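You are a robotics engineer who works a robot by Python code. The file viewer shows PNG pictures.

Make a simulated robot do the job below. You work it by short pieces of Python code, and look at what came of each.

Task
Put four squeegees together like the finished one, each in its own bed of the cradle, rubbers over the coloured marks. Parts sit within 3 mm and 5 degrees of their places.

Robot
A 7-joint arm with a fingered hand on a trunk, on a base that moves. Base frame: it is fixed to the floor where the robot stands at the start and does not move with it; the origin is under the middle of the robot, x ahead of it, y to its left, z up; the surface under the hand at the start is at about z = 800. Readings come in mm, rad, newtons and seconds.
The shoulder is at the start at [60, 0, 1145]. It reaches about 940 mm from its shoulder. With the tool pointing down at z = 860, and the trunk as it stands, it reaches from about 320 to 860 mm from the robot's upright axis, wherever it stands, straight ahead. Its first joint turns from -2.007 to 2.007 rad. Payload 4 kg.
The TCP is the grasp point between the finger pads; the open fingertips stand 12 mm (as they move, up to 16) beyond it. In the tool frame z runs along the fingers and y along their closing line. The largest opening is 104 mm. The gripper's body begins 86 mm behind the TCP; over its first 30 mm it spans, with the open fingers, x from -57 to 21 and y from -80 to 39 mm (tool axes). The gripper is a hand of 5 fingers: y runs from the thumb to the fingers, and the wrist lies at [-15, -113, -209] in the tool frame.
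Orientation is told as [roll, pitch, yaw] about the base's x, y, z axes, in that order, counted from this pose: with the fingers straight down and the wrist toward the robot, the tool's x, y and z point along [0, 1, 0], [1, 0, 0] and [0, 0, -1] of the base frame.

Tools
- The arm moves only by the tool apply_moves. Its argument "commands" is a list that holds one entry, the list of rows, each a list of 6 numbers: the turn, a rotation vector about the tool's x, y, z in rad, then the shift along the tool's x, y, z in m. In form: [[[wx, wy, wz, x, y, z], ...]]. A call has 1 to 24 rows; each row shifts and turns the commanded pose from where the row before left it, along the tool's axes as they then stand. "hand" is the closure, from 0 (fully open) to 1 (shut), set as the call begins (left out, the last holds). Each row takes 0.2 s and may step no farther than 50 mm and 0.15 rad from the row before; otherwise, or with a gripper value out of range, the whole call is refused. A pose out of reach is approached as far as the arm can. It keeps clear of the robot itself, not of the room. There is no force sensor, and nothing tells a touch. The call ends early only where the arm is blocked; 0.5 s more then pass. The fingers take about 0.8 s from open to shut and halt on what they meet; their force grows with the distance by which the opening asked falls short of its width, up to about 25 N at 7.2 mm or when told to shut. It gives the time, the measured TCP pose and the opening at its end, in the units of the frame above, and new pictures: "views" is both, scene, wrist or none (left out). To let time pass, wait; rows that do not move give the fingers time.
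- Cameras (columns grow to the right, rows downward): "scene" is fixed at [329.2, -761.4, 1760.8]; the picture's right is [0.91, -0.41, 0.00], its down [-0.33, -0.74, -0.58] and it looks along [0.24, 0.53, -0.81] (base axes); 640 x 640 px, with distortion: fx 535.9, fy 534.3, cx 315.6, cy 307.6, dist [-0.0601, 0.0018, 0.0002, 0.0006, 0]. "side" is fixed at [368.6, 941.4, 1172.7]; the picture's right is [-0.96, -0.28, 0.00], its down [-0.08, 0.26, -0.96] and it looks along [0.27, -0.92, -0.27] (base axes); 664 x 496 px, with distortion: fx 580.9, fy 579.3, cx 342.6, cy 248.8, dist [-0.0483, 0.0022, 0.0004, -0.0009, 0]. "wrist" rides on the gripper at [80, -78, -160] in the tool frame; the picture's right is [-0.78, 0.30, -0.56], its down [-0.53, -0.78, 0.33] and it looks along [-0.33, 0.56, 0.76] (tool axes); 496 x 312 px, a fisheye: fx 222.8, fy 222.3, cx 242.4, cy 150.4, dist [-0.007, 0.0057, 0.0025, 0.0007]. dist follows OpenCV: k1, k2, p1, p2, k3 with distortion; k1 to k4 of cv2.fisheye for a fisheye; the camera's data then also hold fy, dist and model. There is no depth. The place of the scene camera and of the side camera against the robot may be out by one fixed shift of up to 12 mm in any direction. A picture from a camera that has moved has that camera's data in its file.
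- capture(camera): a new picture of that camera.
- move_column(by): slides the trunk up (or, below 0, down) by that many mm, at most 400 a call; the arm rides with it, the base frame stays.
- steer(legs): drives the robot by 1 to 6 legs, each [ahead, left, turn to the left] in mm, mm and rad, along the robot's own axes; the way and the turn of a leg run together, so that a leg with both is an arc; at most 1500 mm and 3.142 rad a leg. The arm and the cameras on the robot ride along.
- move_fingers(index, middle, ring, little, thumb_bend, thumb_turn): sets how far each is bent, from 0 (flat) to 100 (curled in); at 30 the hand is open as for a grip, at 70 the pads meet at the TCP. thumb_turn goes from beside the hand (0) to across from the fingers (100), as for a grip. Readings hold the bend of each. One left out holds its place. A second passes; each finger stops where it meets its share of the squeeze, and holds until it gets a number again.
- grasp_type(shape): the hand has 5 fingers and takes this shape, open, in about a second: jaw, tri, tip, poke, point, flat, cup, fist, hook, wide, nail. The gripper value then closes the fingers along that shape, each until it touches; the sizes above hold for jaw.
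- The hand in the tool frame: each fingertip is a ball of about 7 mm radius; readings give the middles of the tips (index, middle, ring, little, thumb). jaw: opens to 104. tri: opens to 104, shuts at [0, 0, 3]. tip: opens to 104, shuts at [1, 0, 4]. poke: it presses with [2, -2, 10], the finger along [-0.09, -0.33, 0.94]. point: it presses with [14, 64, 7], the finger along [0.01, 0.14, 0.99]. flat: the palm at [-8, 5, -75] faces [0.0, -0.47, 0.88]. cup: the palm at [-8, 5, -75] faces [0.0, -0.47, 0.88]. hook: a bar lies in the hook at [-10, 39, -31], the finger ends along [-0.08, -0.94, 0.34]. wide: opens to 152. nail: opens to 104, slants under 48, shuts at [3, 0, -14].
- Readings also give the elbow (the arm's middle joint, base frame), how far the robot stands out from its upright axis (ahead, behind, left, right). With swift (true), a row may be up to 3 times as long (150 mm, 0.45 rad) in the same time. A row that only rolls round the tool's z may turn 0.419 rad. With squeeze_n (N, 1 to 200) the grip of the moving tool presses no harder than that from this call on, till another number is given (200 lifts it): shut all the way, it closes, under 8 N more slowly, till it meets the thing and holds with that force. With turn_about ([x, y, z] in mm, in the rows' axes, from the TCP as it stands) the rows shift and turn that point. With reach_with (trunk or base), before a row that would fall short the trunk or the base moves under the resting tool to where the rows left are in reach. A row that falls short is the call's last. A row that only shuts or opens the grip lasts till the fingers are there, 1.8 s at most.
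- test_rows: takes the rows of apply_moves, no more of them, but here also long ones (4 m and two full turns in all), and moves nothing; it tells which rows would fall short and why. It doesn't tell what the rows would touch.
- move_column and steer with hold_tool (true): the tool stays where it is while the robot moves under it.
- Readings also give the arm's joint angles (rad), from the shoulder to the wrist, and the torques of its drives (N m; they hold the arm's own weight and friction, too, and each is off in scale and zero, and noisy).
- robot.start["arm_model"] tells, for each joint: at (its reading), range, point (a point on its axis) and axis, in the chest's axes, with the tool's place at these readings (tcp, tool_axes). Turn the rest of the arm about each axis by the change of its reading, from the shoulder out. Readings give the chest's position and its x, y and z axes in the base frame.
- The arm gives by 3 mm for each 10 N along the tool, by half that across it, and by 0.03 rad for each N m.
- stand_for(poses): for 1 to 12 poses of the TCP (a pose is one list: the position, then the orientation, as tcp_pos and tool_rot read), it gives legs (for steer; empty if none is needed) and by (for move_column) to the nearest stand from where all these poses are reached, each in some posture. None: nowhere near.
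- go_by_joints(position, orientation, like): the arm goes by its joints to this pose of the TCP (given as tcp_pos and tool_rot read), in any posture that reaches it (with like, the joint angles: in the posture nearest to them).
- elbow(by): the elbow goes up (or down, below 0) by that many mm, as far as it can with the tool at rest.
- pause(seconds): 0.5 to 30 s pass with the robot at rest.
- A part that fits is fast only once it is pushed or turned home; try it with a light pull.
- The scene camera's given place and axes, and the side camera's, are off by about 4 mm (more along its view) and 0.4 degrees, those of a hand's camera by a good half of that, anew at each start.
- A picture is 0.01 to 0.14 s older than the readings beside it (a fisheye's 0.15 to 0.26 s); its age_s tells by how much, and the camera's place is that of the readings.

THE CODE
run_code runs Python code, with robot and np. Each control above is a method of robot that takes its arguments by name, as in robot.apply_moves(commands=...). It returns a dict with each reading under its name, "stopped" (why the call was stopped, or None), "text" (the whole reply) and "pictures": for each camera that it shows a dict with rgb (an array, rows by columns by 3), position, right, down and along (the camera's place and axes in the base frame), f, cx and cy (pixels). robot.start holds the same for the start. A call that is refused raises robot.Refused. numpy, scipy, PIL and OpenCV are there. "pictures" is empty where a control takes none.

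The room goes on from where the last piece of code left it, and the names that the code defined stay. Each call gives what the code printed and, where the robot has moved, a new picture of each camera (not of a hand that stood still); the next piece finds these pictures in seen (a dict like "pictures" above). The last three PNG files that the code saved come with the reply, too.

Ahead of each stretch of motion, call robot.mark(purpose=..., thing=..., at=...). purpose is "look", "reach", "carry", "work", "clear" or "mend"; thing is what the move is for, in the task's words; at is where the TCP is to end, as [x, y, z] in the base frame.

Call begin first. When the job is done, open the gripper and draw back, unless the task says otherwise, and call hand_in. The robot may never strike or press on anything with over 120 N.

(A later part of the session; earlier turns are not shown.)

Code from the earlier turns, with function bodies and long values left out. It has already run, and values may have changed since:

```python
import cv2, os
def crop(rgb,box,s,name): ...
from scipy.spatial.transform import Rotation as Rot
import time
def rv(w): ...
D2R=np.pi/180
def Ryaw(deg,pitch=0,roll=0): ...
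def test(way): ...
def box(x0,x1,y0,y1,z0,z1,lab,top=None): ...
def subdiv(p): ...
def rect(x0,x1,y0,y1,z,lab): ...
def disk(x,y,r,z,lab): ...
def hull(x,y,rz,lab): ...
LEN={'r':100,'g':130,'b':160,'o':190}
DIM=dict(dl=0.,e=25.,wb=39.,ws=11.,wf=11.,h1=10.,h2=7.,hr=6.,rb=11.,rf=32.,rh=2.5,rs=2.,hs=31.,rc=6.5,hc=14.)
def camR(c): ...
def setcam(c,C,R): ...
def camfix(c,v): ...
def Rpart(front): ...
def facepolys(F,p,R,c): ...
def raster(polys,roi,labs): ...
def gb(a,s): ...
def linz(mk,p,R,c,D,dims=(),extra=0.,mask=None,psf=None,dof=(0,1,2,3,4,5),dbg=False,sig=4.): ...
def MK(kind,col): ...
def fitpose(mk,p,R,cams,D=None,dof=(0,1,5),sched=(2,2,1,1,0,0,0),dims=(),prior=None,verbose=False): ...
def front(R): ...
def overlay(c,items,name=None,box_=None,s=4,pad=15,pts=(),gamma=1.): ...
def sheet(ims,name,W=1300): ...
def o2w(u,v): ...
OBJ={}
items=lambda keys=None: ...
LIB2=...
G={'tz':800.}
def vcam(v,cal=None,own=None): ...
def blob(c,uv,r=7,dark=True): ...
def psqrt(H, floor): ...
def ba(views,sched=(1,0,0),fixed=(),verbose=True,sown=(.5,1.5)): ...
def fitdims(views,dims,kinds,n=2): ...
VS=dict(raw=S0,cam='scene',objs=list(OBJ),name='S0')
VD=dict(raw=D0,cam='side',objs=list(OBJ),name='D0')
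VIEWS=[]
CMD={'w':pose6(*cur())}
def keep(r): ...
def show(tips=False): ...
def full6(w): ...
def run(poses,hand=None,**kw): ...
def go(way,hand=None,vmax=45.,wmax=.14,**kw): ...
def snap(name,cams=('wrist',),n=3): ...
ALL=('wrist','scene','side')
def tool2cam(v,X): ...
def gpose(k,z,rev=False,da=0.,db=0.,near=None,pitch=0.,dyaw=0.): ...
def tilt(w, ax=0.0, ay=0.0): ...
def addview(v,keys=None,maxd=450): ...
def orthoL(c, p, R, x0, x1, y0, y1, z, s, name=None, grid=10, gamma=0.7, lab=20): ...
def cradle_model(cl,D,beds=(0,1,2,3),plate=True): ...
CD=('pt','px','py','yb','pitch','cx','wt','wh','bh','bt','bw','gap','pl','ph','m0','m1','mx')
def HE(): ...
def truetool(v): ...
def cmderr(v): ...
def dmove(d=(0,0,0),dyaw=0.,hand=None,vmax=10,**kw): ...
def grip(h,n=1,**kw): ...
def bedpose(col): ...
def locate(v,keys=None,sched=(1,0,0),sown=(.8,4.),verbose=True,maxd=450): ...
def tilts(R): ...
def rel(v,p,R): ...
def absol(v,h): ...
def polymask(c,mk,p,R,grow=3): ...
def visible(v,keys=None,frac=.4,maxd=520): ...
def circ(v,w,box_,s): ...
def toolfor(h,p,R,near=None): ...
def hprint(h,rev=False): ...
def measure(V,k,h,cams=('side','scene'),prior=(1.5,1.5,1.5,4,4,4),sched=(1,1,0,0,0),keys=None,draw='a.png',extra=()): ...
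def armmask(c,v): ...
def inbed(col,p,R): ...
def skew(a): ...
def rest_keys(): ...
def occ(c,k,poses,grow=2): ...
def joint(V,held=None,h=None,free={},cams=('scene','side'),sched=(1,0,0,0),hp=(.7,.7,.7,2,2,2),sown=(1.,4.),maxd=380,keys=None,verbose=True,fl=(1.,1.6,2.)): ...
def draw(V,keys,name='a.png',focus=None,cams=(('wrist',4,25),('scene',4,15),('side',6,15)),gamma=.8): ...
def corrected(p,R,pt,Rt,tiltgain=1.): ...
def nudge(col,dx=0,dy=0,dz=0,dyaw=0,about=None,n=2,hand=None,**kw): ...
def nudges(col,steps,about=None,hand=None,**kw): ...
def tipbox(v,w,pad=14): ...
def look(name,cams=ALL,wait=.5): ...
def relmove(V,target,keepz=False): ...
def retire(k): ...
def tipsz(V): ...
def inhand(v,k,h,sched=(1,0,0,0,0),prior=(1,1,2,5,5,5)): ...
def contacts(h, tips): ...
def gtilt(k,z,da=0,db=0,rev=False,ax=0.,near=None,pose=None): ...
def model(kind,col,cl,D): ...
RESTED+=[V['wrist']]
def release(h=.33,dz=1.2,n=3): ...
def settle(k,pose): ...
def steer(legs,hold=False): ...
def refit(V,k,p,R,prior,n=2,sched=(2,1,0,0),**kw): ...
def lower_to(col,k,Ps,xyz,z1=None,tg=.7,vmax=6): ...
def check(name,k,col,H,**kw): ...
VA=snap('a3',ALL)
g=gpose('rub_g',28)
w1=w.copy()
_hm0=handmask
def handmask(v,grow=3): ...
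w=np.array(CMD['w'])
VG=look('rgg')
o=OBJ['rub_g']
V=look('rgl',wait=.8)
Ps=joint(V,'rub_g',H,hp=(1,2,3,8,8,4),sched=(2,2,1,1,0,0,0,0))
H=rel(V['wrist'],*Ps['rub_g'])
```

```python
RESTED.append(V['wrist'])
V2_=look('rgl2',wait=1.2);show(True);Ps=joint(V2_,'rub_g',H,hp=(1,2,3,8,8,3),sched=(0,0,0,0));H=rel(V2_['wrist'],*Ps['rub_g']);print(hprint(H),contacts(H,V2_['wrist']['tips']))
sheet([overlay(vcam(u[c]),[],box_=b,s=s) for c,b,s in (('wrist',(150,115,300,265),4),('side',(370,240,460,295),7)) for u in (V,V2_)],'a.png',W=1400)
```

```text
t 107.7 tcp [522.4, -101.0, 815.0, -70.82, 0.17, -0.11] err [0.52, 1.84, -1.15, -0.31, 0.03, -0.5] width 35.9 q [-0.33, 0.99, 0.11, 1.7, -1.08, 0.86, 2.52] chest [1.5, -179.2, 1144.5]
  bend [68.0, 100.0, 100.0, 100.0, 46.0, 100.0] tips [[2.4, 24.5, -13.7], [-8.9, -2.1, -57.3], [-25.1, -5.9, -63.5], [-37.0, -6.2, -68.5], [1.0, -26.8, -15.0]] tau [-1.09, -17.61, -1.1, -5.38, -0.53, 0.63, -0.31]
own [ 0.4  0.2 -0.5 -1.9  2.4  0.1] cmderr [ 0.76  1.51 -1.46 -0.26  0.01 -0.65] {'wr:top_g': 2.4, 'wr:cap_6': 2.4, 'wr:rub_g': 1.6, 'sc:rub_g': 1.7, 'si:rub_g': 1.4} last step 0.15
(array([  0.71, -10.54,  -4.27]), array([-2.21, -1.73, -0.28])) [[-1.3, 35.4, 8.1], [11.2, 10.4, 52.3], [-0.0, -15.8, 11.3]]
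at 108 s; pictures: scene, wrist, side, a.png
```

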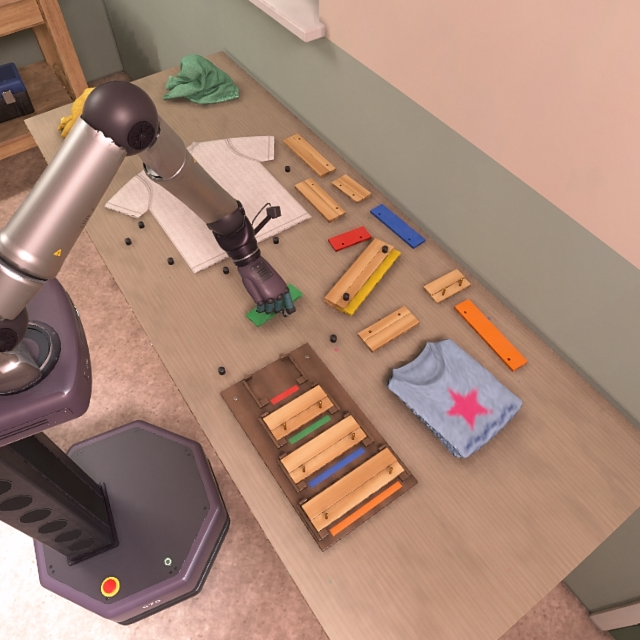

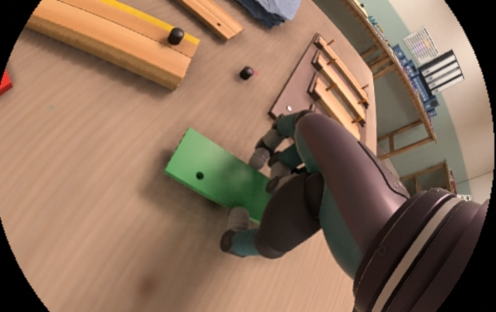

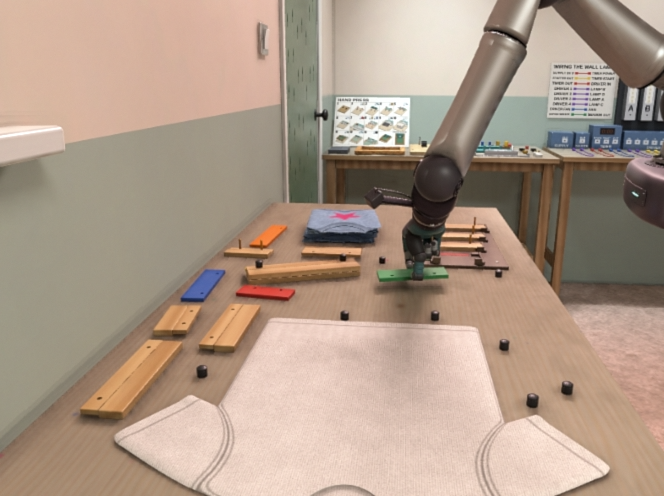

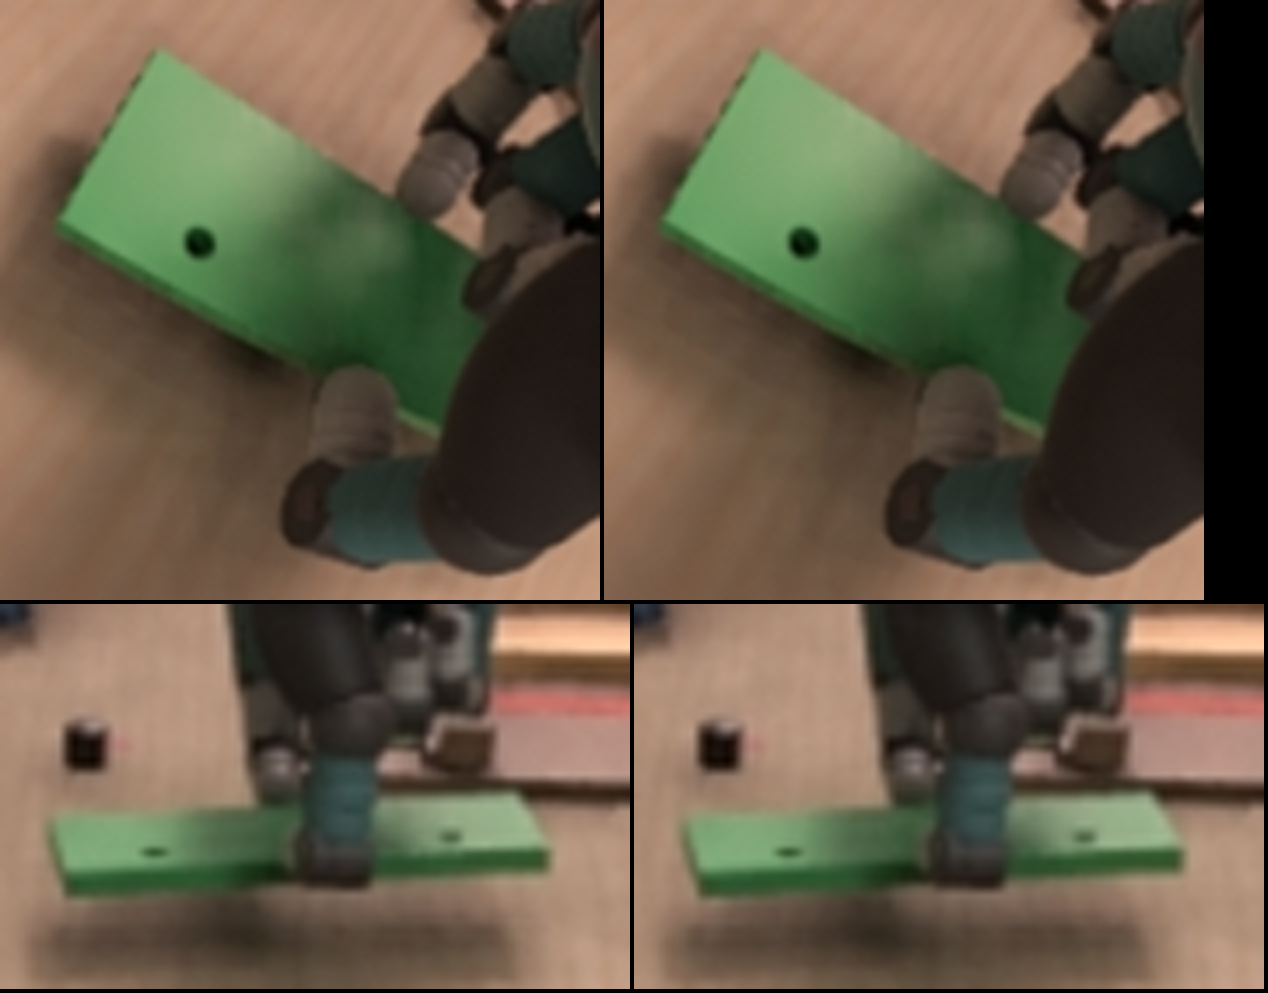

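```python
def postmask(c,col,grow=1):
    oc=OBJ['cradle'];i='rgbo'.index(col)
    return polymask(c,lambda cl,D:[f for f in cradle_model(cl,D,(i,),False) if not f[2].startswith('m')],oc['p'],oc['R'],grow)
def incradle(k,p):
    oc=OBJ['cradle'];q=oc['R'].T@(p-oc['p']);return k!='cradle' and abs(q[0])<100 and abs(q[1])<180
def occ(c,k,poses,grow=2):
    m=np.zeros(c['rgb'].shape[:2],bool);p,R=poses[k];near=250 if k=='cradle' else 130
    for j,(q,Q) in poses.items():
        if j!=k and (q[2]>p[2]+1 or (k=='cradle' and incradle(j,q))) and np.linalg.norm((q-p)[:2])<near and j!='cradle': m|=polymask(c,OBJ[j]['mk'],q,Q,grow)
    if k.startswith('base') and incradle(k,p) and p[2]<OBJ['cradle']['p'][2]+3: m|=postmask(c,k[5])
    return m
src=LIB2[LIB2.index('def ba('):]
src=src.replace("DIM,(),ex,v.get('mask'))","DIM,(),ex,vmask(v,c,k))").replace("DIM,dims,0,v.get('mask'),","DIM,dims,0,vmask(v,c,k),").replace("own[i]/([sown[0]]*3+[sown[1]]*3)","own[i]/([3.]*3+[10.]*3 if views[i].get('stale') else [sown[0]]*3+[sown[1]]*3)")
exec(src)
def vmask(v,c,k):
    poses={j:(OBJ[j]['p'],OBJ[j]['R']) for j in v['objs']+v.get('also',[])};m=occ(c,k,poses) if any(incradle(j,poses[j][0]) for j in poses) else np.zeros(c['rgb'].shape[:2],bool)
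    return m|v['mask'] if v.get('mask') is not None else m
byname={v['name']:v for v in VIEWS}
for n in ('startwr','m1wr','m2wr','m3wr','a1wr'): byname[n]['stale']=True
BAV=[VS,VD]+[byname[n] for n in ('startwr','m1wr','m2wr','m3wr','a1wr','b3wr','a2wr','gbwr','a3wr','rgwr','rg2wr')]
for v in BAV[2:]: v['mask']=handmask(v)
byname['a2wr']['also']=[];byname['a3wr']['also']=['base_o']
for n,w_,ks in (('gbsc','gbwr',['base_o','base_b']),('rg2sc','rg2wr',['base_o','base_b','base_g','cradle']),('gbsi','gbwr',['base_o','base_b']),('a3si','a3wr',['base_g'])):
    v=byname[n];v['objs']=ks;v['mask']=armmask(vcam(v),byname[w_]);BAV.append(v)
print([(v['name'],v['objs']) for v in BAV[2:]])
t=time.time();ba(BAV,sched=(0,),sown=(.9,3.))
fitdims(BAV,CD,('cradle',),n=1)
for k,o in OBJ.items():
    if o.get('dz'): o['dz']=DIM['pt'];o['p']=np.r_[o['p'][:2],G['tz']+o['dz']]
fitdims(BAV,('dl','e','wb','ws','wf','h1','h2','hr','rb','rf','rh','rs','hs','rc','hc'),('top','rub','base','cap'),n=1)
ba(BAV,sched=(0,0),sown=(.9,3.));HT,HR=HE();print(time.time()-t,HT)
for c in 'obg': print(c,inbed(c,OBJ['base_'+c]['p'],OBJ['base_'+c]['R']))
for v in BAV:
    if v['cam']=='wrist': print(v['name'],v['own'].round(1))
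```

```text
[('startwr', ['top_o', 'top_b', 'base_b_old23', 'cap_3', 'cap_5']), ('m1wr', ['top_b', 'top_r', 'rub_r', 'rub_g_old25', 'base_b_old23', 'base_g_old24', 'cap_3', 'cap_4', 'cradle']), ('m2wr', ['rub_g_old25', 'base_o0b', 'base_g_old24', 'cap_2', 'cap_7', 'cradle']), ('m3wr', ['base_g_old24', 'cap_7', 'cradle']), ('a1wr', ['cradle', 'base_o']), ('b3wr', ['rub_r', 'rub_g_old25', 'base_b_old23', 'cap_3']), ('a2wr', ['top_g', 'base_b', 'base_o', 'cap_6', 'cradle']), ('gbwr', ['base_g_old24', 'cap_0', 'cap_1']), ('a3wr', ['top_g', 'base_b', 'base_g', 'cap_6', 'cradle']), ('rgwr', ['top_g', 'rub_g_old25', 'cap_6']), ('rg2wr', ['top_g', 'rub_g_old25', 'cap_6']), ('gbsc', ['base_o', 'base_b']), ('rg2sc', ['base_o', 'base_b', 'base_g', 'cradle']), ('gbsi', ['base_o', 'base_b']), ('a3si', ['base_g'])]
scene [-2.950e+00  1.660e+00 -1.104e+01  1.530e+00 -8.500e-01 -1.000e-02] [1.3 1.4 1.8 0.4 1.  1.3]
side [ 7.13 -5.31  6.94 -5.82  4.51 -0.73] [1.6 2.1 0.8 0.3 1.5 0.5]
wrist [-1.04 -0.29  0.58 -1.89  0.39  0.26] [1.3 0.8 1.7 1.5 1.4 1.6]
tz 801.41 2.22 cost 208.9 n 99
bad: [('D0', 'top_o', 5.1), ('m3wr', 'cap_7', 5.3), ('m3wr', 'cradle', 4.0), ('a2wr', 'cap_6', 4.6), ('gbwr', 'cap_1', 4.1), ('a3wr', 'top_g', 4.5), ('a3wr', 'cap_6', 5.8)]
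{'pt': (6.87, 0.05), 'px': (105.17, 0.02), 'py': (180.35, 0.03), 'yb': (-172.13, 0.05), 'pitch': (89.21, 0.02), 'cx': (1.13, 0.02), 'wt': (4.59, 0.04), 'wh': (7.7, 0.05), 'bh': (14.9, 0.05), 'bt': (5.29, 0.05), 'bw': (15.79, 0.03), 'gap': (53.48, 0.06), 'pl': (13.46, 0.07), 'ph': (7.95, 0.05), 'm0': (61.01, 0.05), 'm1': (72.99, 0.05), 'mx': (19.38, 0.05)}
{'dl': (-0.69, 0.03), 'e': (25.03, 0.02), 'wb': (40.68, 0.02), 'ws': (11.48, 0.03), 'wf': (10.89, 0.02), 'h1': (11.01, 0.02), 'h2': (7.06, 0.02), 'hr': (7.68, 0.03), 'rb': (10.02, 0.03), 'rf': (30.61, 0.04), 'rh': (2.75, 0.01), 'rs': (2.11, 0.01), 'hs': (30.81, 0.08), 'rc': (6.72, 0.02), 'hc': (12.61, 0.06)}
scene [ -2.81   2.08 -10.98   1.93  -0.99   0.21] [1.3 1.4 1.8 0.4 1.  1.3]
side [ 7.04 -5.46  6.57 -5.96  4.57 -0.36] [1.6 2.1 0.8 0.3 1.5 0.5]
wrist [-0.96 -0.29  0.66 -1.58 -0.03  0.84] [1.3 0.8 1.7 1.5 1.4 1.6]
tz 801.46 2.22 cost 193.6 n 99
bad: [('D0', 'top_o', 6.0), ('m3wr', 'cap_7', 4.8), ('a2wr', 'cap_6', 5.4), ('gbwr', 'cap_1', 4.4), ('a3wr', 'cap_6', 4.5)]
113.63892817497253 [  80.55729188  -77.3851752  -158.39341867]
o (array([-0.72,  1.21,  0.  ]), array([ 0.  ,  0.  , -0.02]))
b (array([ 0.74, -0.05,  0.  ]), array([0.  , 0.  , 0.13]))
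g (array([0.08, 1.52, 0.  ]), array([ 0. ,  0. , -0.2]))
startwr [ 1.  -0.1 -1.  -1.6  3.5  0.6]
m1wr [-0.5  1.1  0.2  7.1  1.6 -3.1]
m2wr [ 0.7  1.   1.8  4.4 -4.4 14. ]
m3wr [ 0.1  0.6  2.7  3.4  0.6 -0.6]
a1wr [ 0.6  0.7 -0.1 -5.6  1.3 -3.4]
b3wr [-0.2  0.2  0.4 -3.4  2.9 -0.4]
a2wr [ 0.2  0.4 -0.7  1.1  2.1 -0.9]
gbwr [-0.1 -0.3  1.2 -2.5 -1.  -0. ]
a3wr [ 0.3  0.4 -0.1  2.7 -3.7 -1.5]
rgwr [-0.9 -0.5 -0.7 -4.6  0.8 -1. ]
rg2wr [ 0.7 -0.4 -0.5 -2.3  0.   2.1]
at 108 s; pictures: none, as the robot has not moved
```

```python
_bed0=bedpose
def bedpose(col):
    p,R=_bed0(col);return p+R@[0,.75,0],R
def onstuds(col,p,R):
    o=OBJ['base_'+col];s=LEN[col]/2-25;Q=o['R'].T@R;q=o['R'].T@(p-o['p'])
    return dict(far=(q+Q@[-s,0,0]+[s,0,0]).round(2).tolist(),near=(q+Q@[s,0,0]-[s,0,0]).round(2).tolist(),rot=Rot.from_matrix(Q).as_rotvec(degrees=True).round(2).tolist())
def studtarget(col,z,dx=0,dy=0):
    o=OBJ['base_'+col];return o['p']+o['R']@[dx,dy,z],o['R']
def scheck(name,k,H,V=None,cams=('scene','side'),fb=.15,**kw):
    col=k[-1];V=V or look(name);show();b='base_'+col
    Ps=joint(V,k,H,cams=cams,**{'sched':(1,0,0,0),'sown':(1.,3.),**kw});H=rel(V['wrist'],*Ps[k]);print(hprint(H),onstuds(col,*Ps[k]));draw(V,[k,b]);return V,Ps,H
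Ps=joint(V2_,'rub_g',H,hp=(1,1,1,3,3,2),sched=(0,0,0));H=rel(V2_['wrist'],*Ps['rub_g']);print(hprint(H))
ECR=np.array([1.2,1.4,-1.8,-.2,.1,0])
w=toolfor(H,*studtarget('g',37.5),near=-80)-ECR;a=list(CMD['w']);w1=w.copy();w1[2]+=12;w1[1]+=25
go([[a[0]-5,a[1]-20,w[2]+10,a[3],w[4],w[5]],w1,w],vmax=30,wmax=.1)
V,Ps,H=scheck('rh1','rub_g',H,sched=(2,1,0,0,0),hp=(1,1,1.5,4,4,3))
```

```text
own [ 0.4  0.1  0.2 -0.1  1.5 -1.1] cmderr [ 1.03  1.   -0.82 -0.35  0.06 -0.57] {'wr:top_g': 1.1, 'wr:cap_6': 1.9, 'wr:rub_g': 1.2, 'sc:rub_g': 1.5, 'si:rub_g': 2.2} last step 0.1
(array([  0.86, -10.46,  -4.32]), array([-2.37, -1.75, -0.29]))
t 111.9 tcp [475.4, -379.1, 841.9, -80.62, 2.46, 1.66] err [0.7, 0.51, -0.96, -0.28, 0.19, -0.08] width 34.0 q [0.13, 0.84, -0.15, 1.93, -1.34, 0.45, 2.45] chest [1.0, -178.9, 1146.1]
own [-0.6  1.2 -0.2  5.5  1.5 -1. ] cmderr [ 0.18  1.47 -1.7  -0.34  0.5   0.01] {'wr:base_b': 3.1, 'wr:base_o': 2.4, 'wr:base_g': 2.6, 'wr:cradle': 2.2, 'wr:rub_g': 1.6, 'sc:rub_g': 2.2, 'si:rub_g': 3.3} last step 0.55
(array([  0.48, -10.62,  -2.41]), array([-0.03, -4.93,  0.74])) {'far': [1.36, 0.23, 33.52], 'near': [1.23, -1.13, 38.0], 'rot': [-2.77, -3.19, -1.05]}
at 112 s; pictures: scene, wrist, side, a.png
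```

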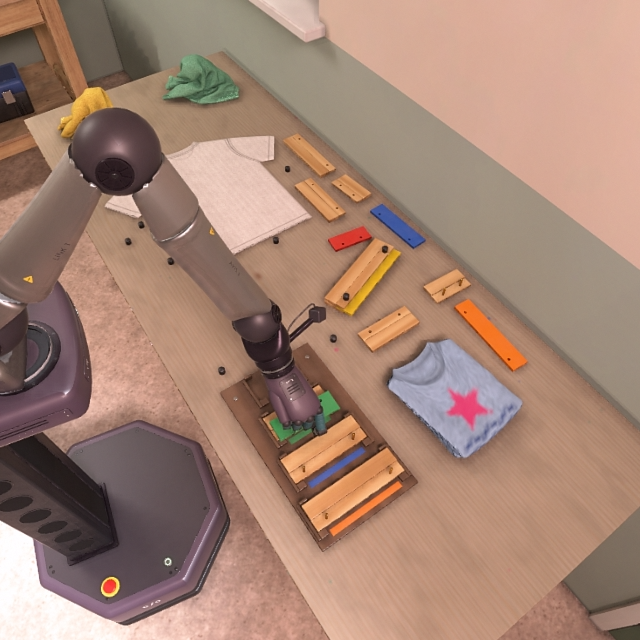

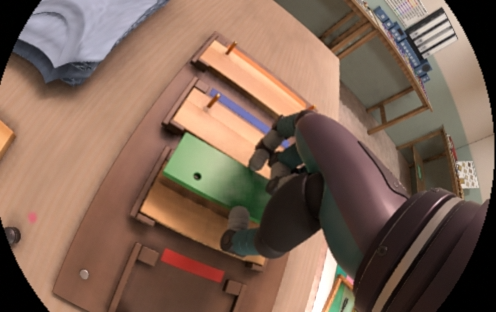

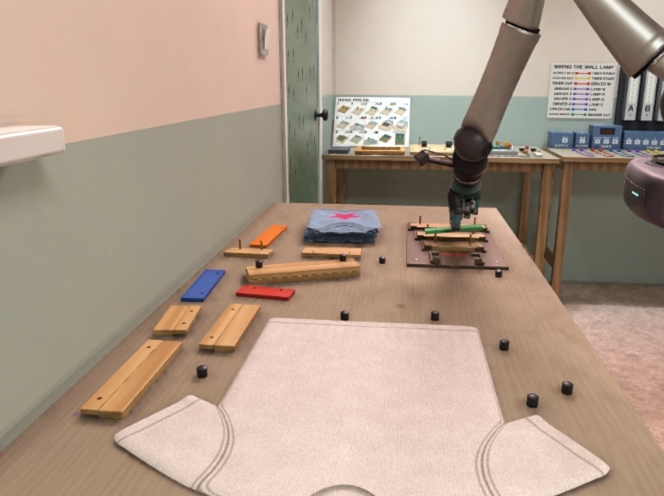

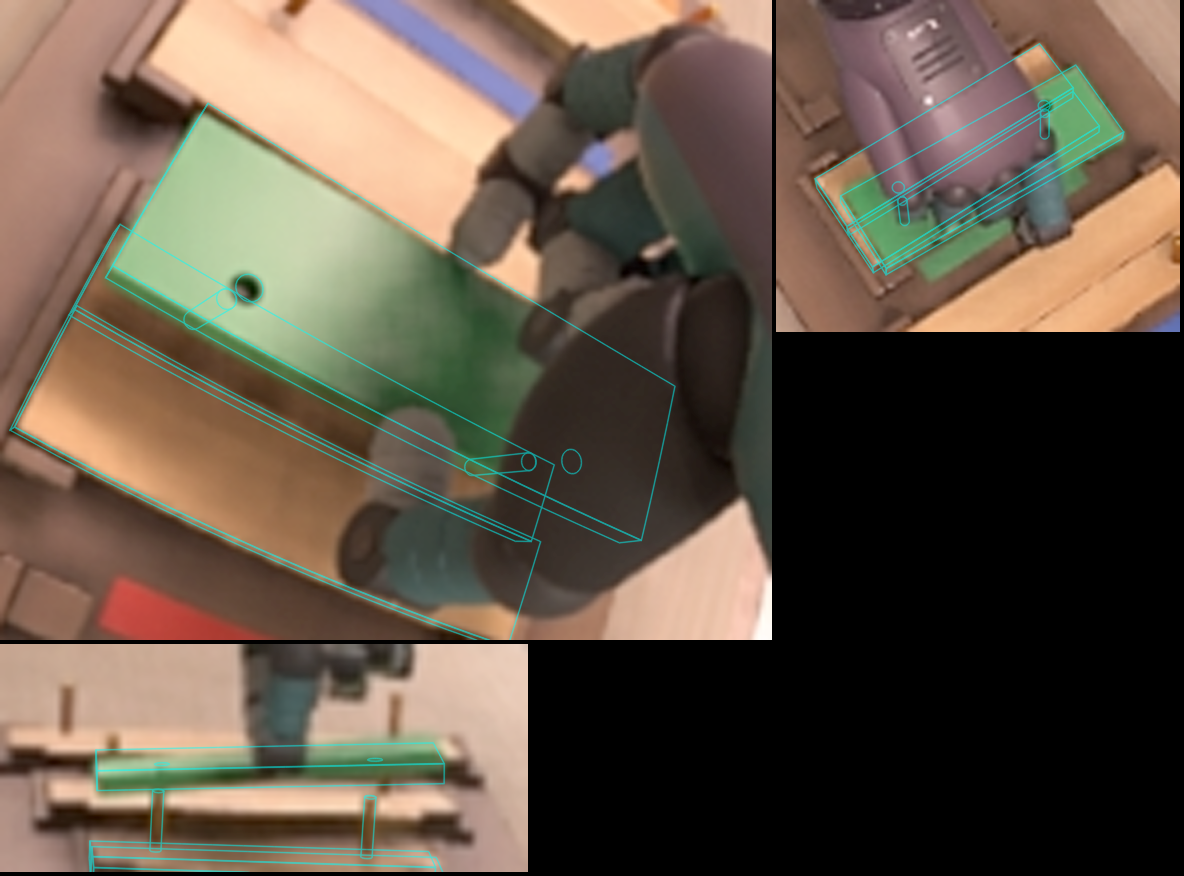

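```python
def align(k,Ps,z,dx=0,dy=0,ry=0.,rx=0.,dyaw=0.,gain=1.,n=2,then=None):
    col=k[-1];pt,Rt=studtarget(col,z,dx,dy);Rt=Rt@rv(np.array([rx,ry,dyaw])*D2R);p,R=Ps[k]
    w=corrected(p,R,pt,Rt);w0=np.array(CMD['w']);ws=[w0+(w-w0)*t for t in np.arange(1,n+1)/n]
    for dz in then or (): ws.append(w+[0,0,dz,0,0,0])
    return run([(x[:3],Ryaw(*x[3:])) for x in ws])
align('rub_g',Ps,35.,dx=-.3,ry=-1.5,n=3)
V,Ps,H=scheck('rh2','rub_g',H,hp=(.7,.7,1,3,3,2))
```

```text
t 113.4 tcp [478.2, -377.8, 840.2, -79.53, -0.17, 3.27] err [1.59, 2.0, -2.45, -0.31, 0.32, -0.14] width 34.0 q [0.06, 0.85, -0.21, 1.95, -1.48, 0.42, 2.63] chest [1.0, -178.8, 1146.1]
own [ 0.3  0.8 -0.2  4.2 -0.4  1.3] cmderr [ 1.11  1.35 -1.68 -0.22  0.57 -0.03] {'wr:base_b': 1.5, 'wr:base_o': 2.5, 'wr:base_g': 5.5, 'wr:cradle': 1.9, 'wr:rub_g': 2.8, 'sc:rub_g': 2.0, 'si:rub_g': 4.2} last step 0.69
(array([  0.03, -10.89,  -1.7 ]), array([ 0.73, -8.15,  1.33])) {'far': [-0.6, 0.23, 31.02], 'near': [-0.88, -0.36, 37.69], 'rot': [-0.81, -4.78, -0.46]}
at 113 s; pictures: scene, wrist, side, a.png
```

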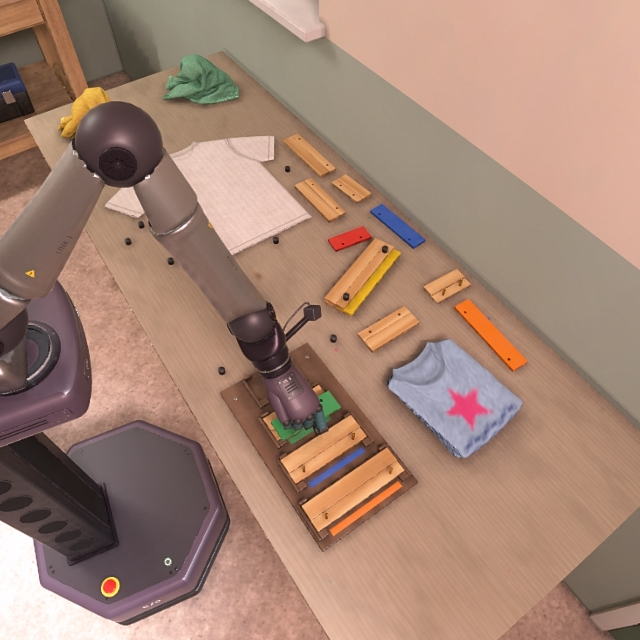

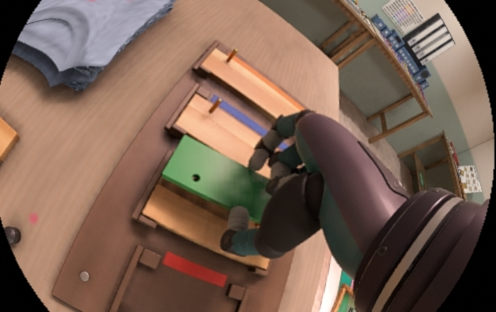

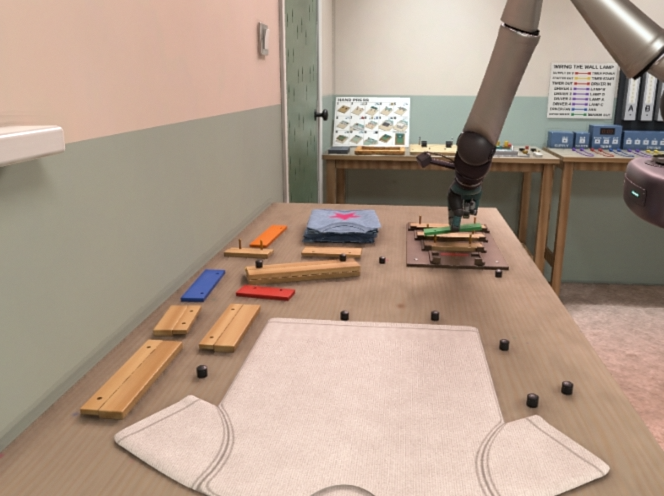

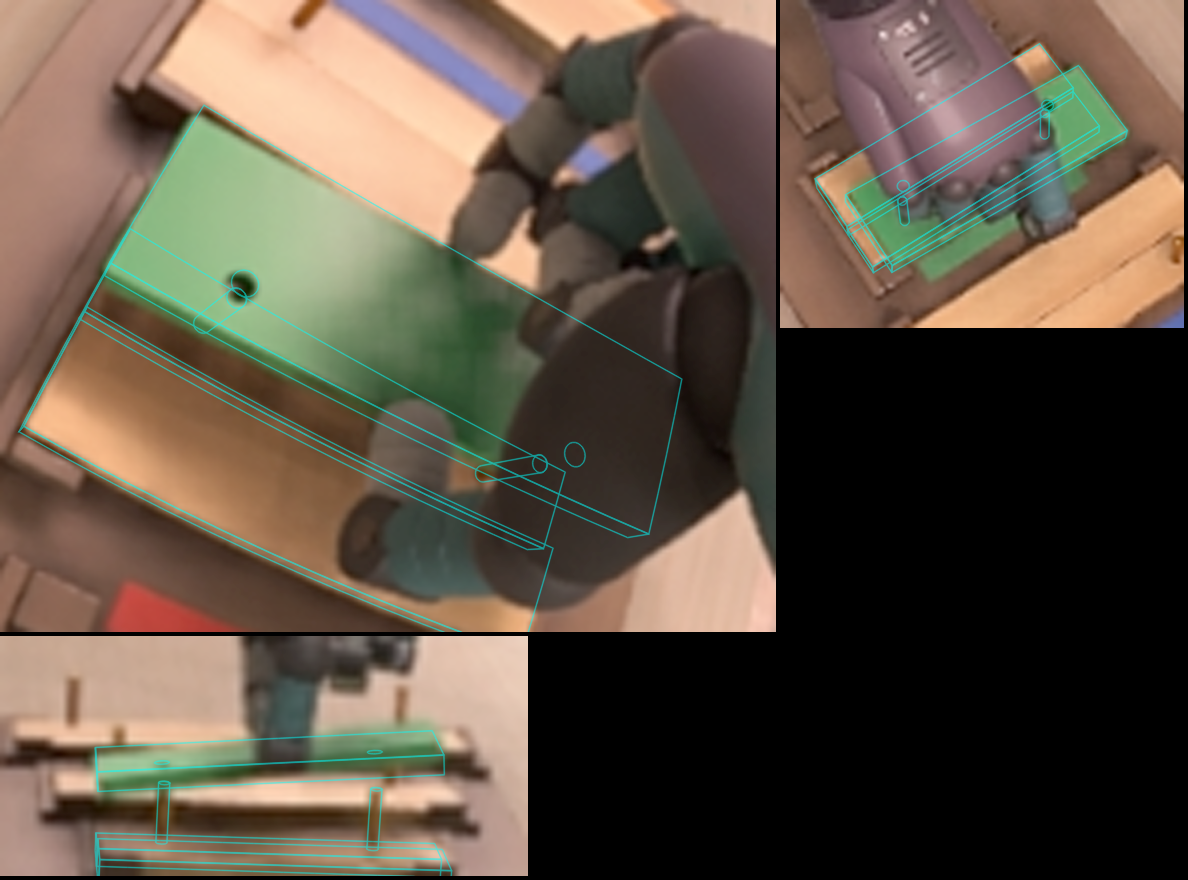

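```python
def conv(V,k,H,n=3,hp=(1,1,1.5,4,4,3),sched=(0,0,0),first=(1,1,0),**kw):
    kw.setdefault('sown',(1.,3.))
    for i in range(n):
        Ps=joint(V,k,H,hp=hp,sched=first if i==0 else sched,verbose=i==n-1,**kw);H=rel(V['wrist'],*Ps[k])
    return Ps,H
Ps,H=conv(V,'rub_g',(H[0],rv([0,-1.5*D2R,0])@H[1]));print(hprint(H),onstuds('g',*Ps['rub_g']),contacts(H,V['wrist']['tips']))
draw(V,['rub_g','base_g'],cams=(('wrist',5,15),('side',9,15)))
crop(V['side']['raw']['rgb'],(410,210,500,260),12,'b.png')
```

```text
own [ 0.5  0.9 -0.4  2.7  1.4  0. ] cmderr [ 1.26  1.45 -1.84 -0.3   0.5  -0.14] {'wr:base_b': 2.4, 'wr:base_o': 3.5, 'wr:base_g': 4.8, 'wr:cradle': 2.5, 'wr:rub_g': 3.3, 'sc:rub_g': 3.1, 'si:rub_g': 2.7} last step 0.92
(array([  0.16, -11.64,  -3.21]), array([ 0.95, -9.23,  0.96])) {'far': [-0.75, -0.82, 31.53], 'near': [-1.18, -0.97, 39.85], 'rot': [-0.95, -5.97, -0.16]} [[-1.4, 35.7, 10.6], [17.5, 8.9, 52.1], [0.2, -14.3, 11.5]]
at 113 s; pictures: a.png, b.png
```

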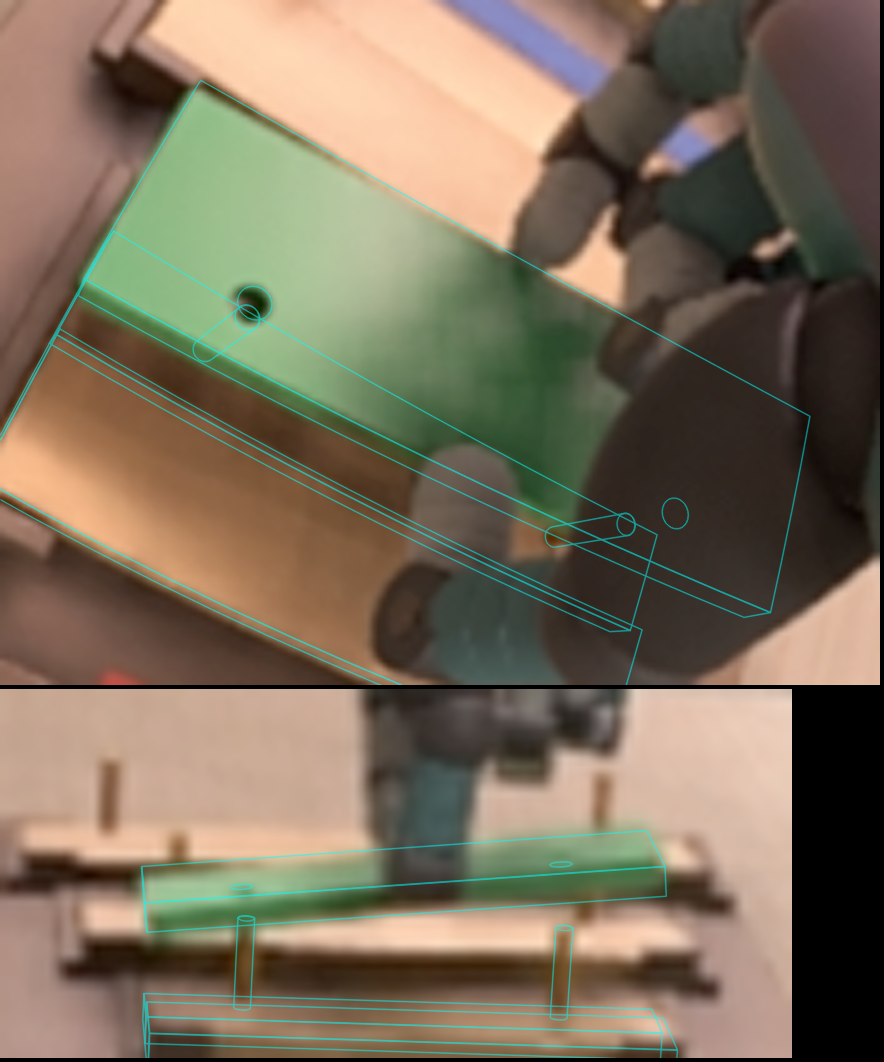

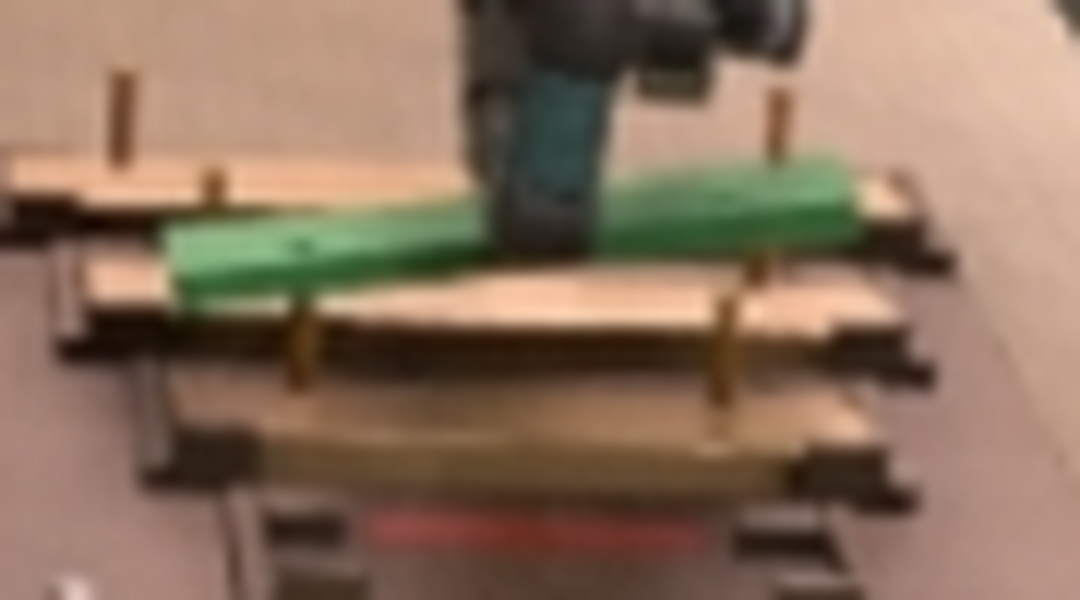

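```python
LIB4=r'''
CT=np.array([[.577,.577,.577],[.707,-.707,0],[.408,.408,-.816]],np.float32)*np.array([[.85],[2.],[1.4]],np.float32)
TOPZ=lambda k:{'rub':DIM['hr'],'top':DIM['h1'],'cap':99}.get(k.split('_')[0])
def scenepolys(c,poses):
    """[(key, polys)] in drawing order, studs last"""
    ks=sorted(poses,key=lambda k:(-1e9,0) if k=='cradle' else (round(poses[k][0][2]/3),-np.linalg.norm(poses[k][0]-c['position'])));out=[]
    for k in ks:
        p,R=poses[k]
        if (p-c['position'])@c['along']<10 and k!='cradle': continue
        out.append((k,facepolys(OBJ[k]['mk'](R.T@(c['position']-p),DIM),p,R,c)))
    for k in ks:
        if not k.startswith('base') or not incradle(k,poses[k][0]): continue
        p,R=poses[k];s=LEN[k[5]]/2-25;F=[]
        for x in (-s,s):
            z=0
            for j in ks:
                if TOPZ(j) is None: continue
                q,Q=poses[j];a=Q.T@(p+R@[x,0,20]-q)
                if j.startswith('cap'):
                    if np.hypot(a[0],a[1])<9: z=99
                elif abs(a[0])<LEN[j[4]]/2 and abs(a[1])<25: z=max(z,(R.T@(q+Q@[a[0],a[1],TOPZ(j)]-p))[2])
            if 0<z<DIM['hs']: F+=hull(x,0,[(DIM['rs'],z),(DIM['rs'],DIM['hs'])],'s')+hull(x,0,[(DIM['rs'],DIM['hs']),(DIM['rs']*.75,DIM['ht']-.3)],'u')
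        if F: out.append(('studs'+k,facepolys(F,p,R,c)))
    return out
def linc(k,poses,c,sp,extra=0.,mask=None,sig=4.,dims=(),dbg=False):
    p,R=poses[k];mk=OBJ[k]['mk'];psf=0.7 if c['model']=='fisheye' else 0.6
    names=[j for j,_ in sp]
    if k not in names: return None
    i0=names.index(k);cl=R.T@(c['position']-p);F=mk(cl,DIM);pl=sp[i0][1]
    U=np.vstack([u for u,l in pl]);H_,W_=c['rgb'].shape[:2];m=int(7+2*extra)
    x0=max(int(U[:,0].min())-m,0);y0=max(int(U[:,1].min())-m,0);x1=min(int(U[:,0].max())+m,W_);y1=min(int(U[:,1].max())+m,H_)
    if x1-x0<8 or y1-y0<8: return None
    roi=(x0,y0,x1-x0,y1-y0);ins=lambda u:u[:,0].max()>x0 and u[:,0].min()<x1 and u[:,1].max()>y0 and u[:,1].min()<y1
    tag=lambda j,l:(j if j.startswith('rub') else j[:3])+':'+l
    under=[(u,tag(j,l)) for j,q in sp[:i0] for u,l in q if ins(u)];over=[(u,tag(j,l)) for j,q in sp[i0+1:] for u,l in q if ins(u)]
    labs={}
    for u,l in pl: labs.setdefault(l,len(labs)+1)
    nown=len(labs)
    for u,l in under+over: labs.setdefault(l,len(labs)+1)
    raw=raster(under+pl+over,roi,labs);s=float(np.hypot(psf,extra))
    w0=np.clip(gb(np.ascontiguousarray(raw[...,1:nown+1].sum(2)),2.5+extra)*8,0,1)
    if mask is not None: w0=w0*(~mask[y0:y1,x0:x1])
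    if w0.sum()<20: return None
    use=np.where((raw*w0[...,None]).sum((0,1))>.3)[0];K=len(use);cov=gb(raw[...,use],s)
    I=c['rgb'][y0:y1,x0:x1].astype(np.float32)@CT.T
    if extra>0:I=gb(I,extra)
    A=cov.reshape(-1,K)*np.sqrt(w0).reshape(-1,1);mean=(I*w0[...,None]).sum((0,1))/(w0.sum()+1e-6)
    g=np.linalg.solve(A.T@A+.05*np.eye(K),A.T@((I-mean)*np.sqrt(w0)[...,None]).reshape(-1,3))+mean
    col=np.broadcast_to(g.astype(np.float32)[:,None,None,:],(K,)+I.shape).copy();cv_=np.ascontiguousarray(cov.transpose(2,0,1));w=w0.astype(np.float32);sg=sig+extra
    r=I-np.einsum('khw,khwc->hwc',cv_,col)
    for it in range(2):
        for j in range(K):
            ck=cv_[j];a=w*ck**3;r+=ck[...,None]*col[j];b=gb(np.dstack([a[...,None]*r,a*ck]),sg)
            col[j]=(b[...,:3]+3e-4*col[j])/(b[...,3:]+3e-4);r-=ck[...,None]*col[j]
        w=(w0/(1+(r**2).sum(2)/55.**2)).astype(np.float32)
    pxmm=c['f']/np.linalg.norm(p-c['position']);h=0.35/pxmm;J=[];rad=max(np.linalg.norm(np.vstack([f[0] for f in F]),axis=1).max(),10)
    def img(p_,R_,F_): return raster(under+facepolys(F_,p_,R_,c)+over,roi,labs)[...,use]
    for i in list(range(6))+list(dims):
        if isinstance(i,str): d=(img(p,R,mk(cl,{**DIM,i:DIM[i]+h}))-img(p,R,mk(cl,{**DIM,i:DIM[i]-h})))/(2*h)
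        elif i<3: e=np.eye(3)[i]*h;d=(img(p+e,R,F)-img(p-e,R,F))/(2*h)
        else: a=1.5*h/rad;e=np.eye(3)[i-3]*a;d=(img(p,rv(e)@R,F)-img(p,rv(-e)@R,F))/(2*a)*0.01
        J.append((gb(np.einsum('hwk,khwc->hwc',d,col),s)*np.sqrt(w)[...,None]).ravel())
    J=np.array(J,float);rr=(r*np.sqrt(w)[...,None]).ravel();sn=28.
    return (J@J.T/sn**2,J@rr/sn**2)+((I,I-r,w) if dbg else ())
def joint(V,held=None,h=None,free={},cams=('scene','side'),sched=(1,),hp=(1.5,1.5,2,6,6,4),sown=(1.,3.),maxd=380,keys=None,verbose=True,fl=(1.,1.6,2.),nmax=8,tol=.06):
    v=V['wrist'];hm=handmask(v);v['mask']=hm
    poses={k:(OBJ[k]['p'],OBJ[k]['R']) for k in (rest_keys() if keys is None else keys)}
    var=list(free)
    if held: poses[held]=absol(v,h);var=[held]+var
    for k in free: poses[k]=(OBJ[k]['p'],OBJ[k]['R'])
    p0=dict(poses);n=6+6*len(var);pr=1/np.array([sown[0]]*3+[sown[1]]*3)**2
    vis=visible(v,[k for k in poses if k!=held],maxd=maxd,frac=.25);sched=[e for e in sched if e>0];cache={}
    for it_,ex in enumerate(sched+[0]*nmax):
        c=vcam(v);M=[]
        for cam,f_ in zip(('wrist','scene','side'),fl):
            if cam!='wrist' and (cam not in cams or not var): continue
            cc=c if cam=='wrist' else vcam(V[cam]);am=hm if cam=='wrist' else armmask(cc,v)|V[cam].get('xmask',False);sp=scenepolys(cc,poses)
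            for k in (vis+([held] if held else []) if cam=='wrist' else var):
                p,R=poses[k];J=np.zeros((6,n))
                if cam=='wrist': J[:3,:3]=-np.eye(3);J[:3,3:6]=skew(p-v['tcp'])/1000;J[3:,3:6]=-np.eye(3)/10
                if k in var: i=6+6*var.index(k);J[:,i:i+6]=np.eye(6)
                if k not in var and k in cache and np.abs(J[:,:6]@(v['own']-cache[k][2])).max()<.25:
                    L,d,o0=cache[k];d=d-J[:,:6]@(v['own']-o0)
                else:
                    mk_=am|postmask(cc,k[5]) if k.startswith('base') and incradle(k,p) and p[2]<OBJ['cradle']['p'][2]+3 else am
                    r=linc(k,poses,cc,sp,ex,mk_)
                    if r is None: continue
                    d=np.linalg.solve(r[0]+np.eye(6)*1e-2,r[1])*1.15;L=psqrt(r[0],np.full(6,.17*f_*(1 if k in var else OBJ[k].get('unc',1))))
                    if k not in var and ex==0: cache[k]=(L,d,v['own'].copy())
                M.append((cam[:2]+':'+k,L@J,L@d))
        H0=np.zeros((n,n));g0=np.zeros(n);H0[:6,:6]=np.diag(pr);g0[:6]=-pr*v['own']
        for i,k in enumerate(var):
            p,R=poses[k];q,Q=absol(v,h) if k==held else p0[k];J=np.zeros((6,n));J[:,6+6*i:12+6*i]=np.eye(6)
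            if k==held: J[:3,:3]=-np.eye(3);J[:3,3:6]=skew(p-v['tcp'])/1000;J[3:,3:6]=-np.eye(3)/10
            W=1/np.array(hp if k==held else free[k],float);b=np.r_[q-p,100*Rot.from_matrix(Q@R.T).as_rotvec()]*W;A=J*W[:,None];H0+=A.T@A;g0+=A.T@b
        w=np.ones(len(M))
        for it in range(4):
            Ht=H0+sum(wi*A.T@A for wi,(k,A,b) in zip(w,M));dx=np.linalg.solve(Ht,g0+sum(wi*A.T@b for wi,(k,A,b) in zip(w,M)))
            es=[np.linalg.norm(A@dx-b) for k,A,b in M];w=1/(1+np.array(es)**2/25)
        v['own']=v['own']+dx[:6]
        for i,k in enumerate(var): d=dx[6+6*i:12+6*i];poses[k]=(poses[k][0]+d[:3],rv(d[3:]/100)@poses[k][1])
        step=max([np.abs(dx[:3]).max()]+[np.abs(dx[6+6*i:12+6*i]*[1,1,1,.3,.3,.5]).max() for i in range(len(var))])
        if ex==0 and step<tol: break
    V['poses']=poses;v['objs']=vis;V['sd']=np.sqrt(np.diag(np.linalg.inv(Ht)))
    if verbose: print('own',v['own'].round(1),'cmderr',cmderr(v).round(2),{k:round(float(e),1) for (k,_,_),e in zip(M,es)},'its',it_+1,'step',round(step,2))
    return poses
'''
exec(LIB4)
t=time.time();Ps=joint(V,'rub_g',(H[0]+[0,0,1],rv([0,-1*D2R,0])@H[1]),sched=(1.5,1),nmax=12);H=rel(V['wrist'],*Ps['rub_g']);print(time.time()-t,hprint(H),onstuds('g',*Ps['rub_g']),contacts(H,V['wrist']['tips']),V['sd'].round(2))
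draw(V,['rub_g'],cams=(('wrist',5,15),('scene',6,10),('side',9,15)))
```

```text
own [ 0.5  1.1 -0.2  2.8 -0.   0.3] cmderr [ 1.31  1.62 -1.62 -0.28  0.5  -0.06] {'wr:base_b': 2.9, 'wr:base_o': 3.4, 'wr:base_g': 5.0, 'wr:cradle': 1.7, 'wr:rub_g': 2.0, 'sc:rub_g': 1.8, 'si:rub_g': 1.7} its 7 step 0.06
9.535818576812744 (array([  0.21, -11.04,  -2.74]), array([  2.66, -11.05,   0.62])) {'far': [-0.76, -0.75, 30.07], 'near': [-1.49, -0.16, 40.82], 'rot': [-2.63, -7.73, 0.24]} [[-0.6, 34.8, 12.1], [19.4, 6.6, 52.2], [0.5, -15.2, 11.5]] [0.12 0.12 0.14 1.08 1.26 0.97 0.17 0.19 0.21 0.26 0.24 0.21]
at 113 s; pictures: a.png
```

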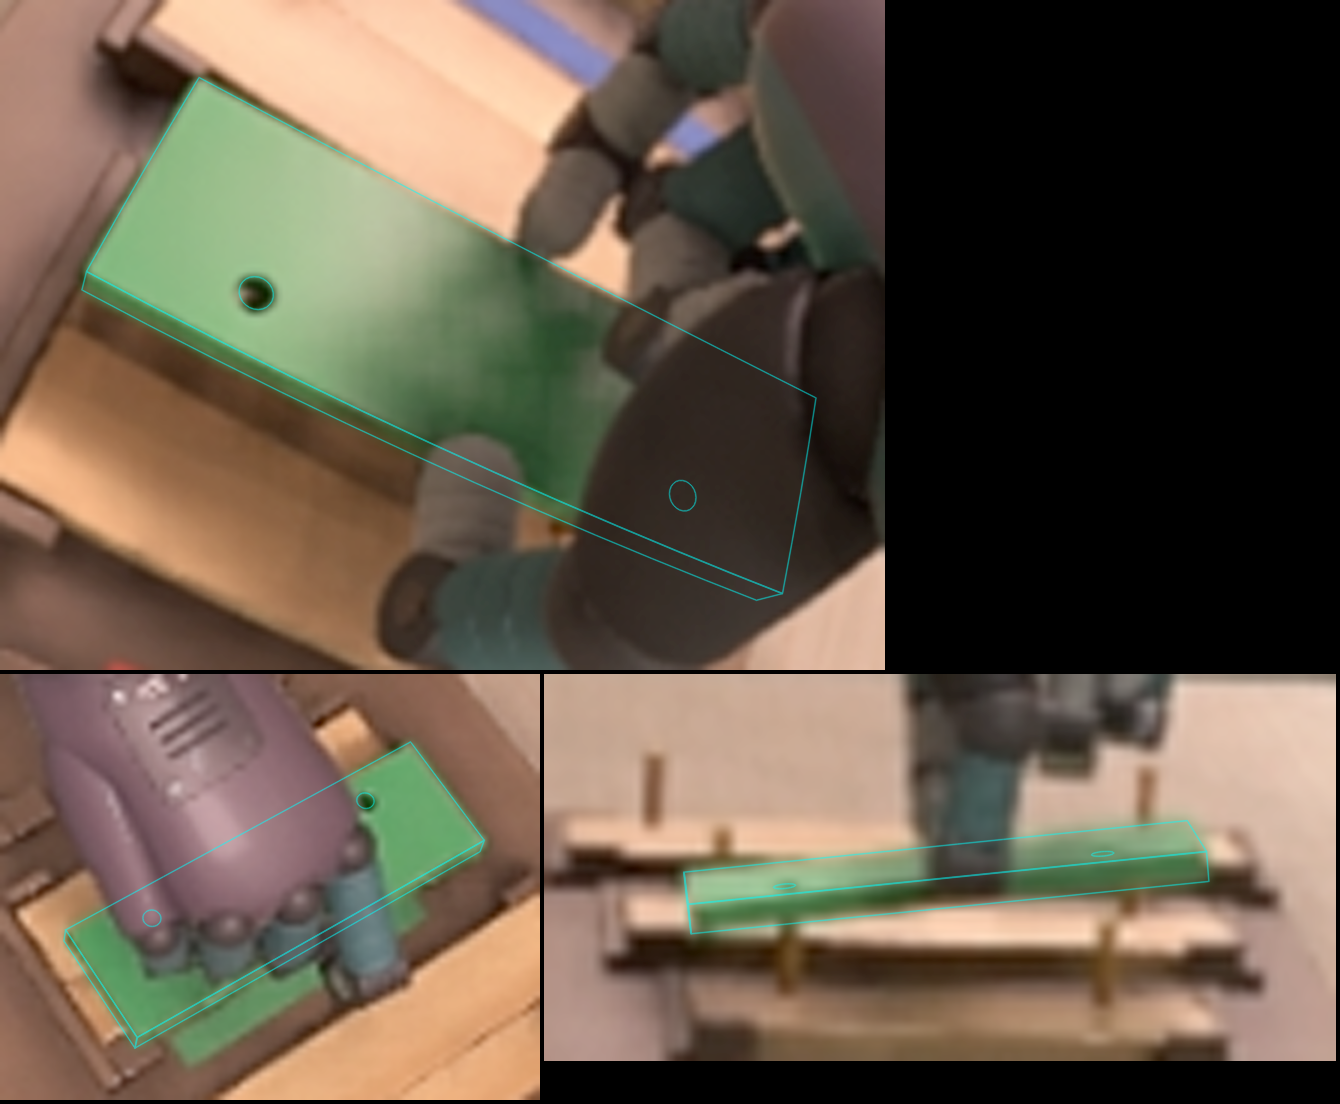

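```python
def scheck(name,k,H,V=None,cams=('scene','side'),**kw):
    col=k[-1];V=V or look(name);show()
    Ps=joint(V,k,H,cams=cams,**kw);H=rel(V['wrist'],*Ps[k]);print(hprint(H),onstuds(col,*Ps[k]));draw(V,[k],cams=(('wrist',4,20),('scene',5,10),('side',8,15)));return V,Ps,H
align('rub_g',Ps,31.5,dx=.2,dy=.2,ry=-6,rx=-.5,n=4)
V,Ps,H=scheck('rh3','rub_g',(H[0],rv([0,3*D2R,0])@H[1]),sched=(2,1.5,1),hp=(1.5,1.5,2,6,10,4),nmax=12)
```

```text
t 115.1 tcp [478.0, -378.4, 838.5, -79.47, -2.75, 4.81] err [2.58, 2.3, -0.63, -0.07, -0.09, -0.29] width 34.0 q [0.01, 0.88, -0.26, 1.98, -1.62, 0.43, 2.82] chest [1.0, -178.7, 1146.1]
own [ 0.8  0.3 -0.   3.8 -0.6  0. ] cmderr [ 0.96  2.09 -2.18 -0.1   0.08 -0.2 ] {'wr:base_b': 2.6, 'wr:base_o': 2.9, 'wr:base_g': 3.9, 'wr:cradle': 1.8, 'wr:rub_g': 1.6, 'sc:rub_g': 1.2, 'si:rub_g': 2.7} its 8 step 0.04
(array([  0.32, -10.93,  -2.52]), array([  2.53, -10.29,   0.63])) {'far': [0.59, -0.38, 26.91], 'near': [0.24, -0.19, 34.41], 'rot': [0.06, -5.38, 0.14]}
at 115 s; pictures: scene, wrist, side, a.png
```

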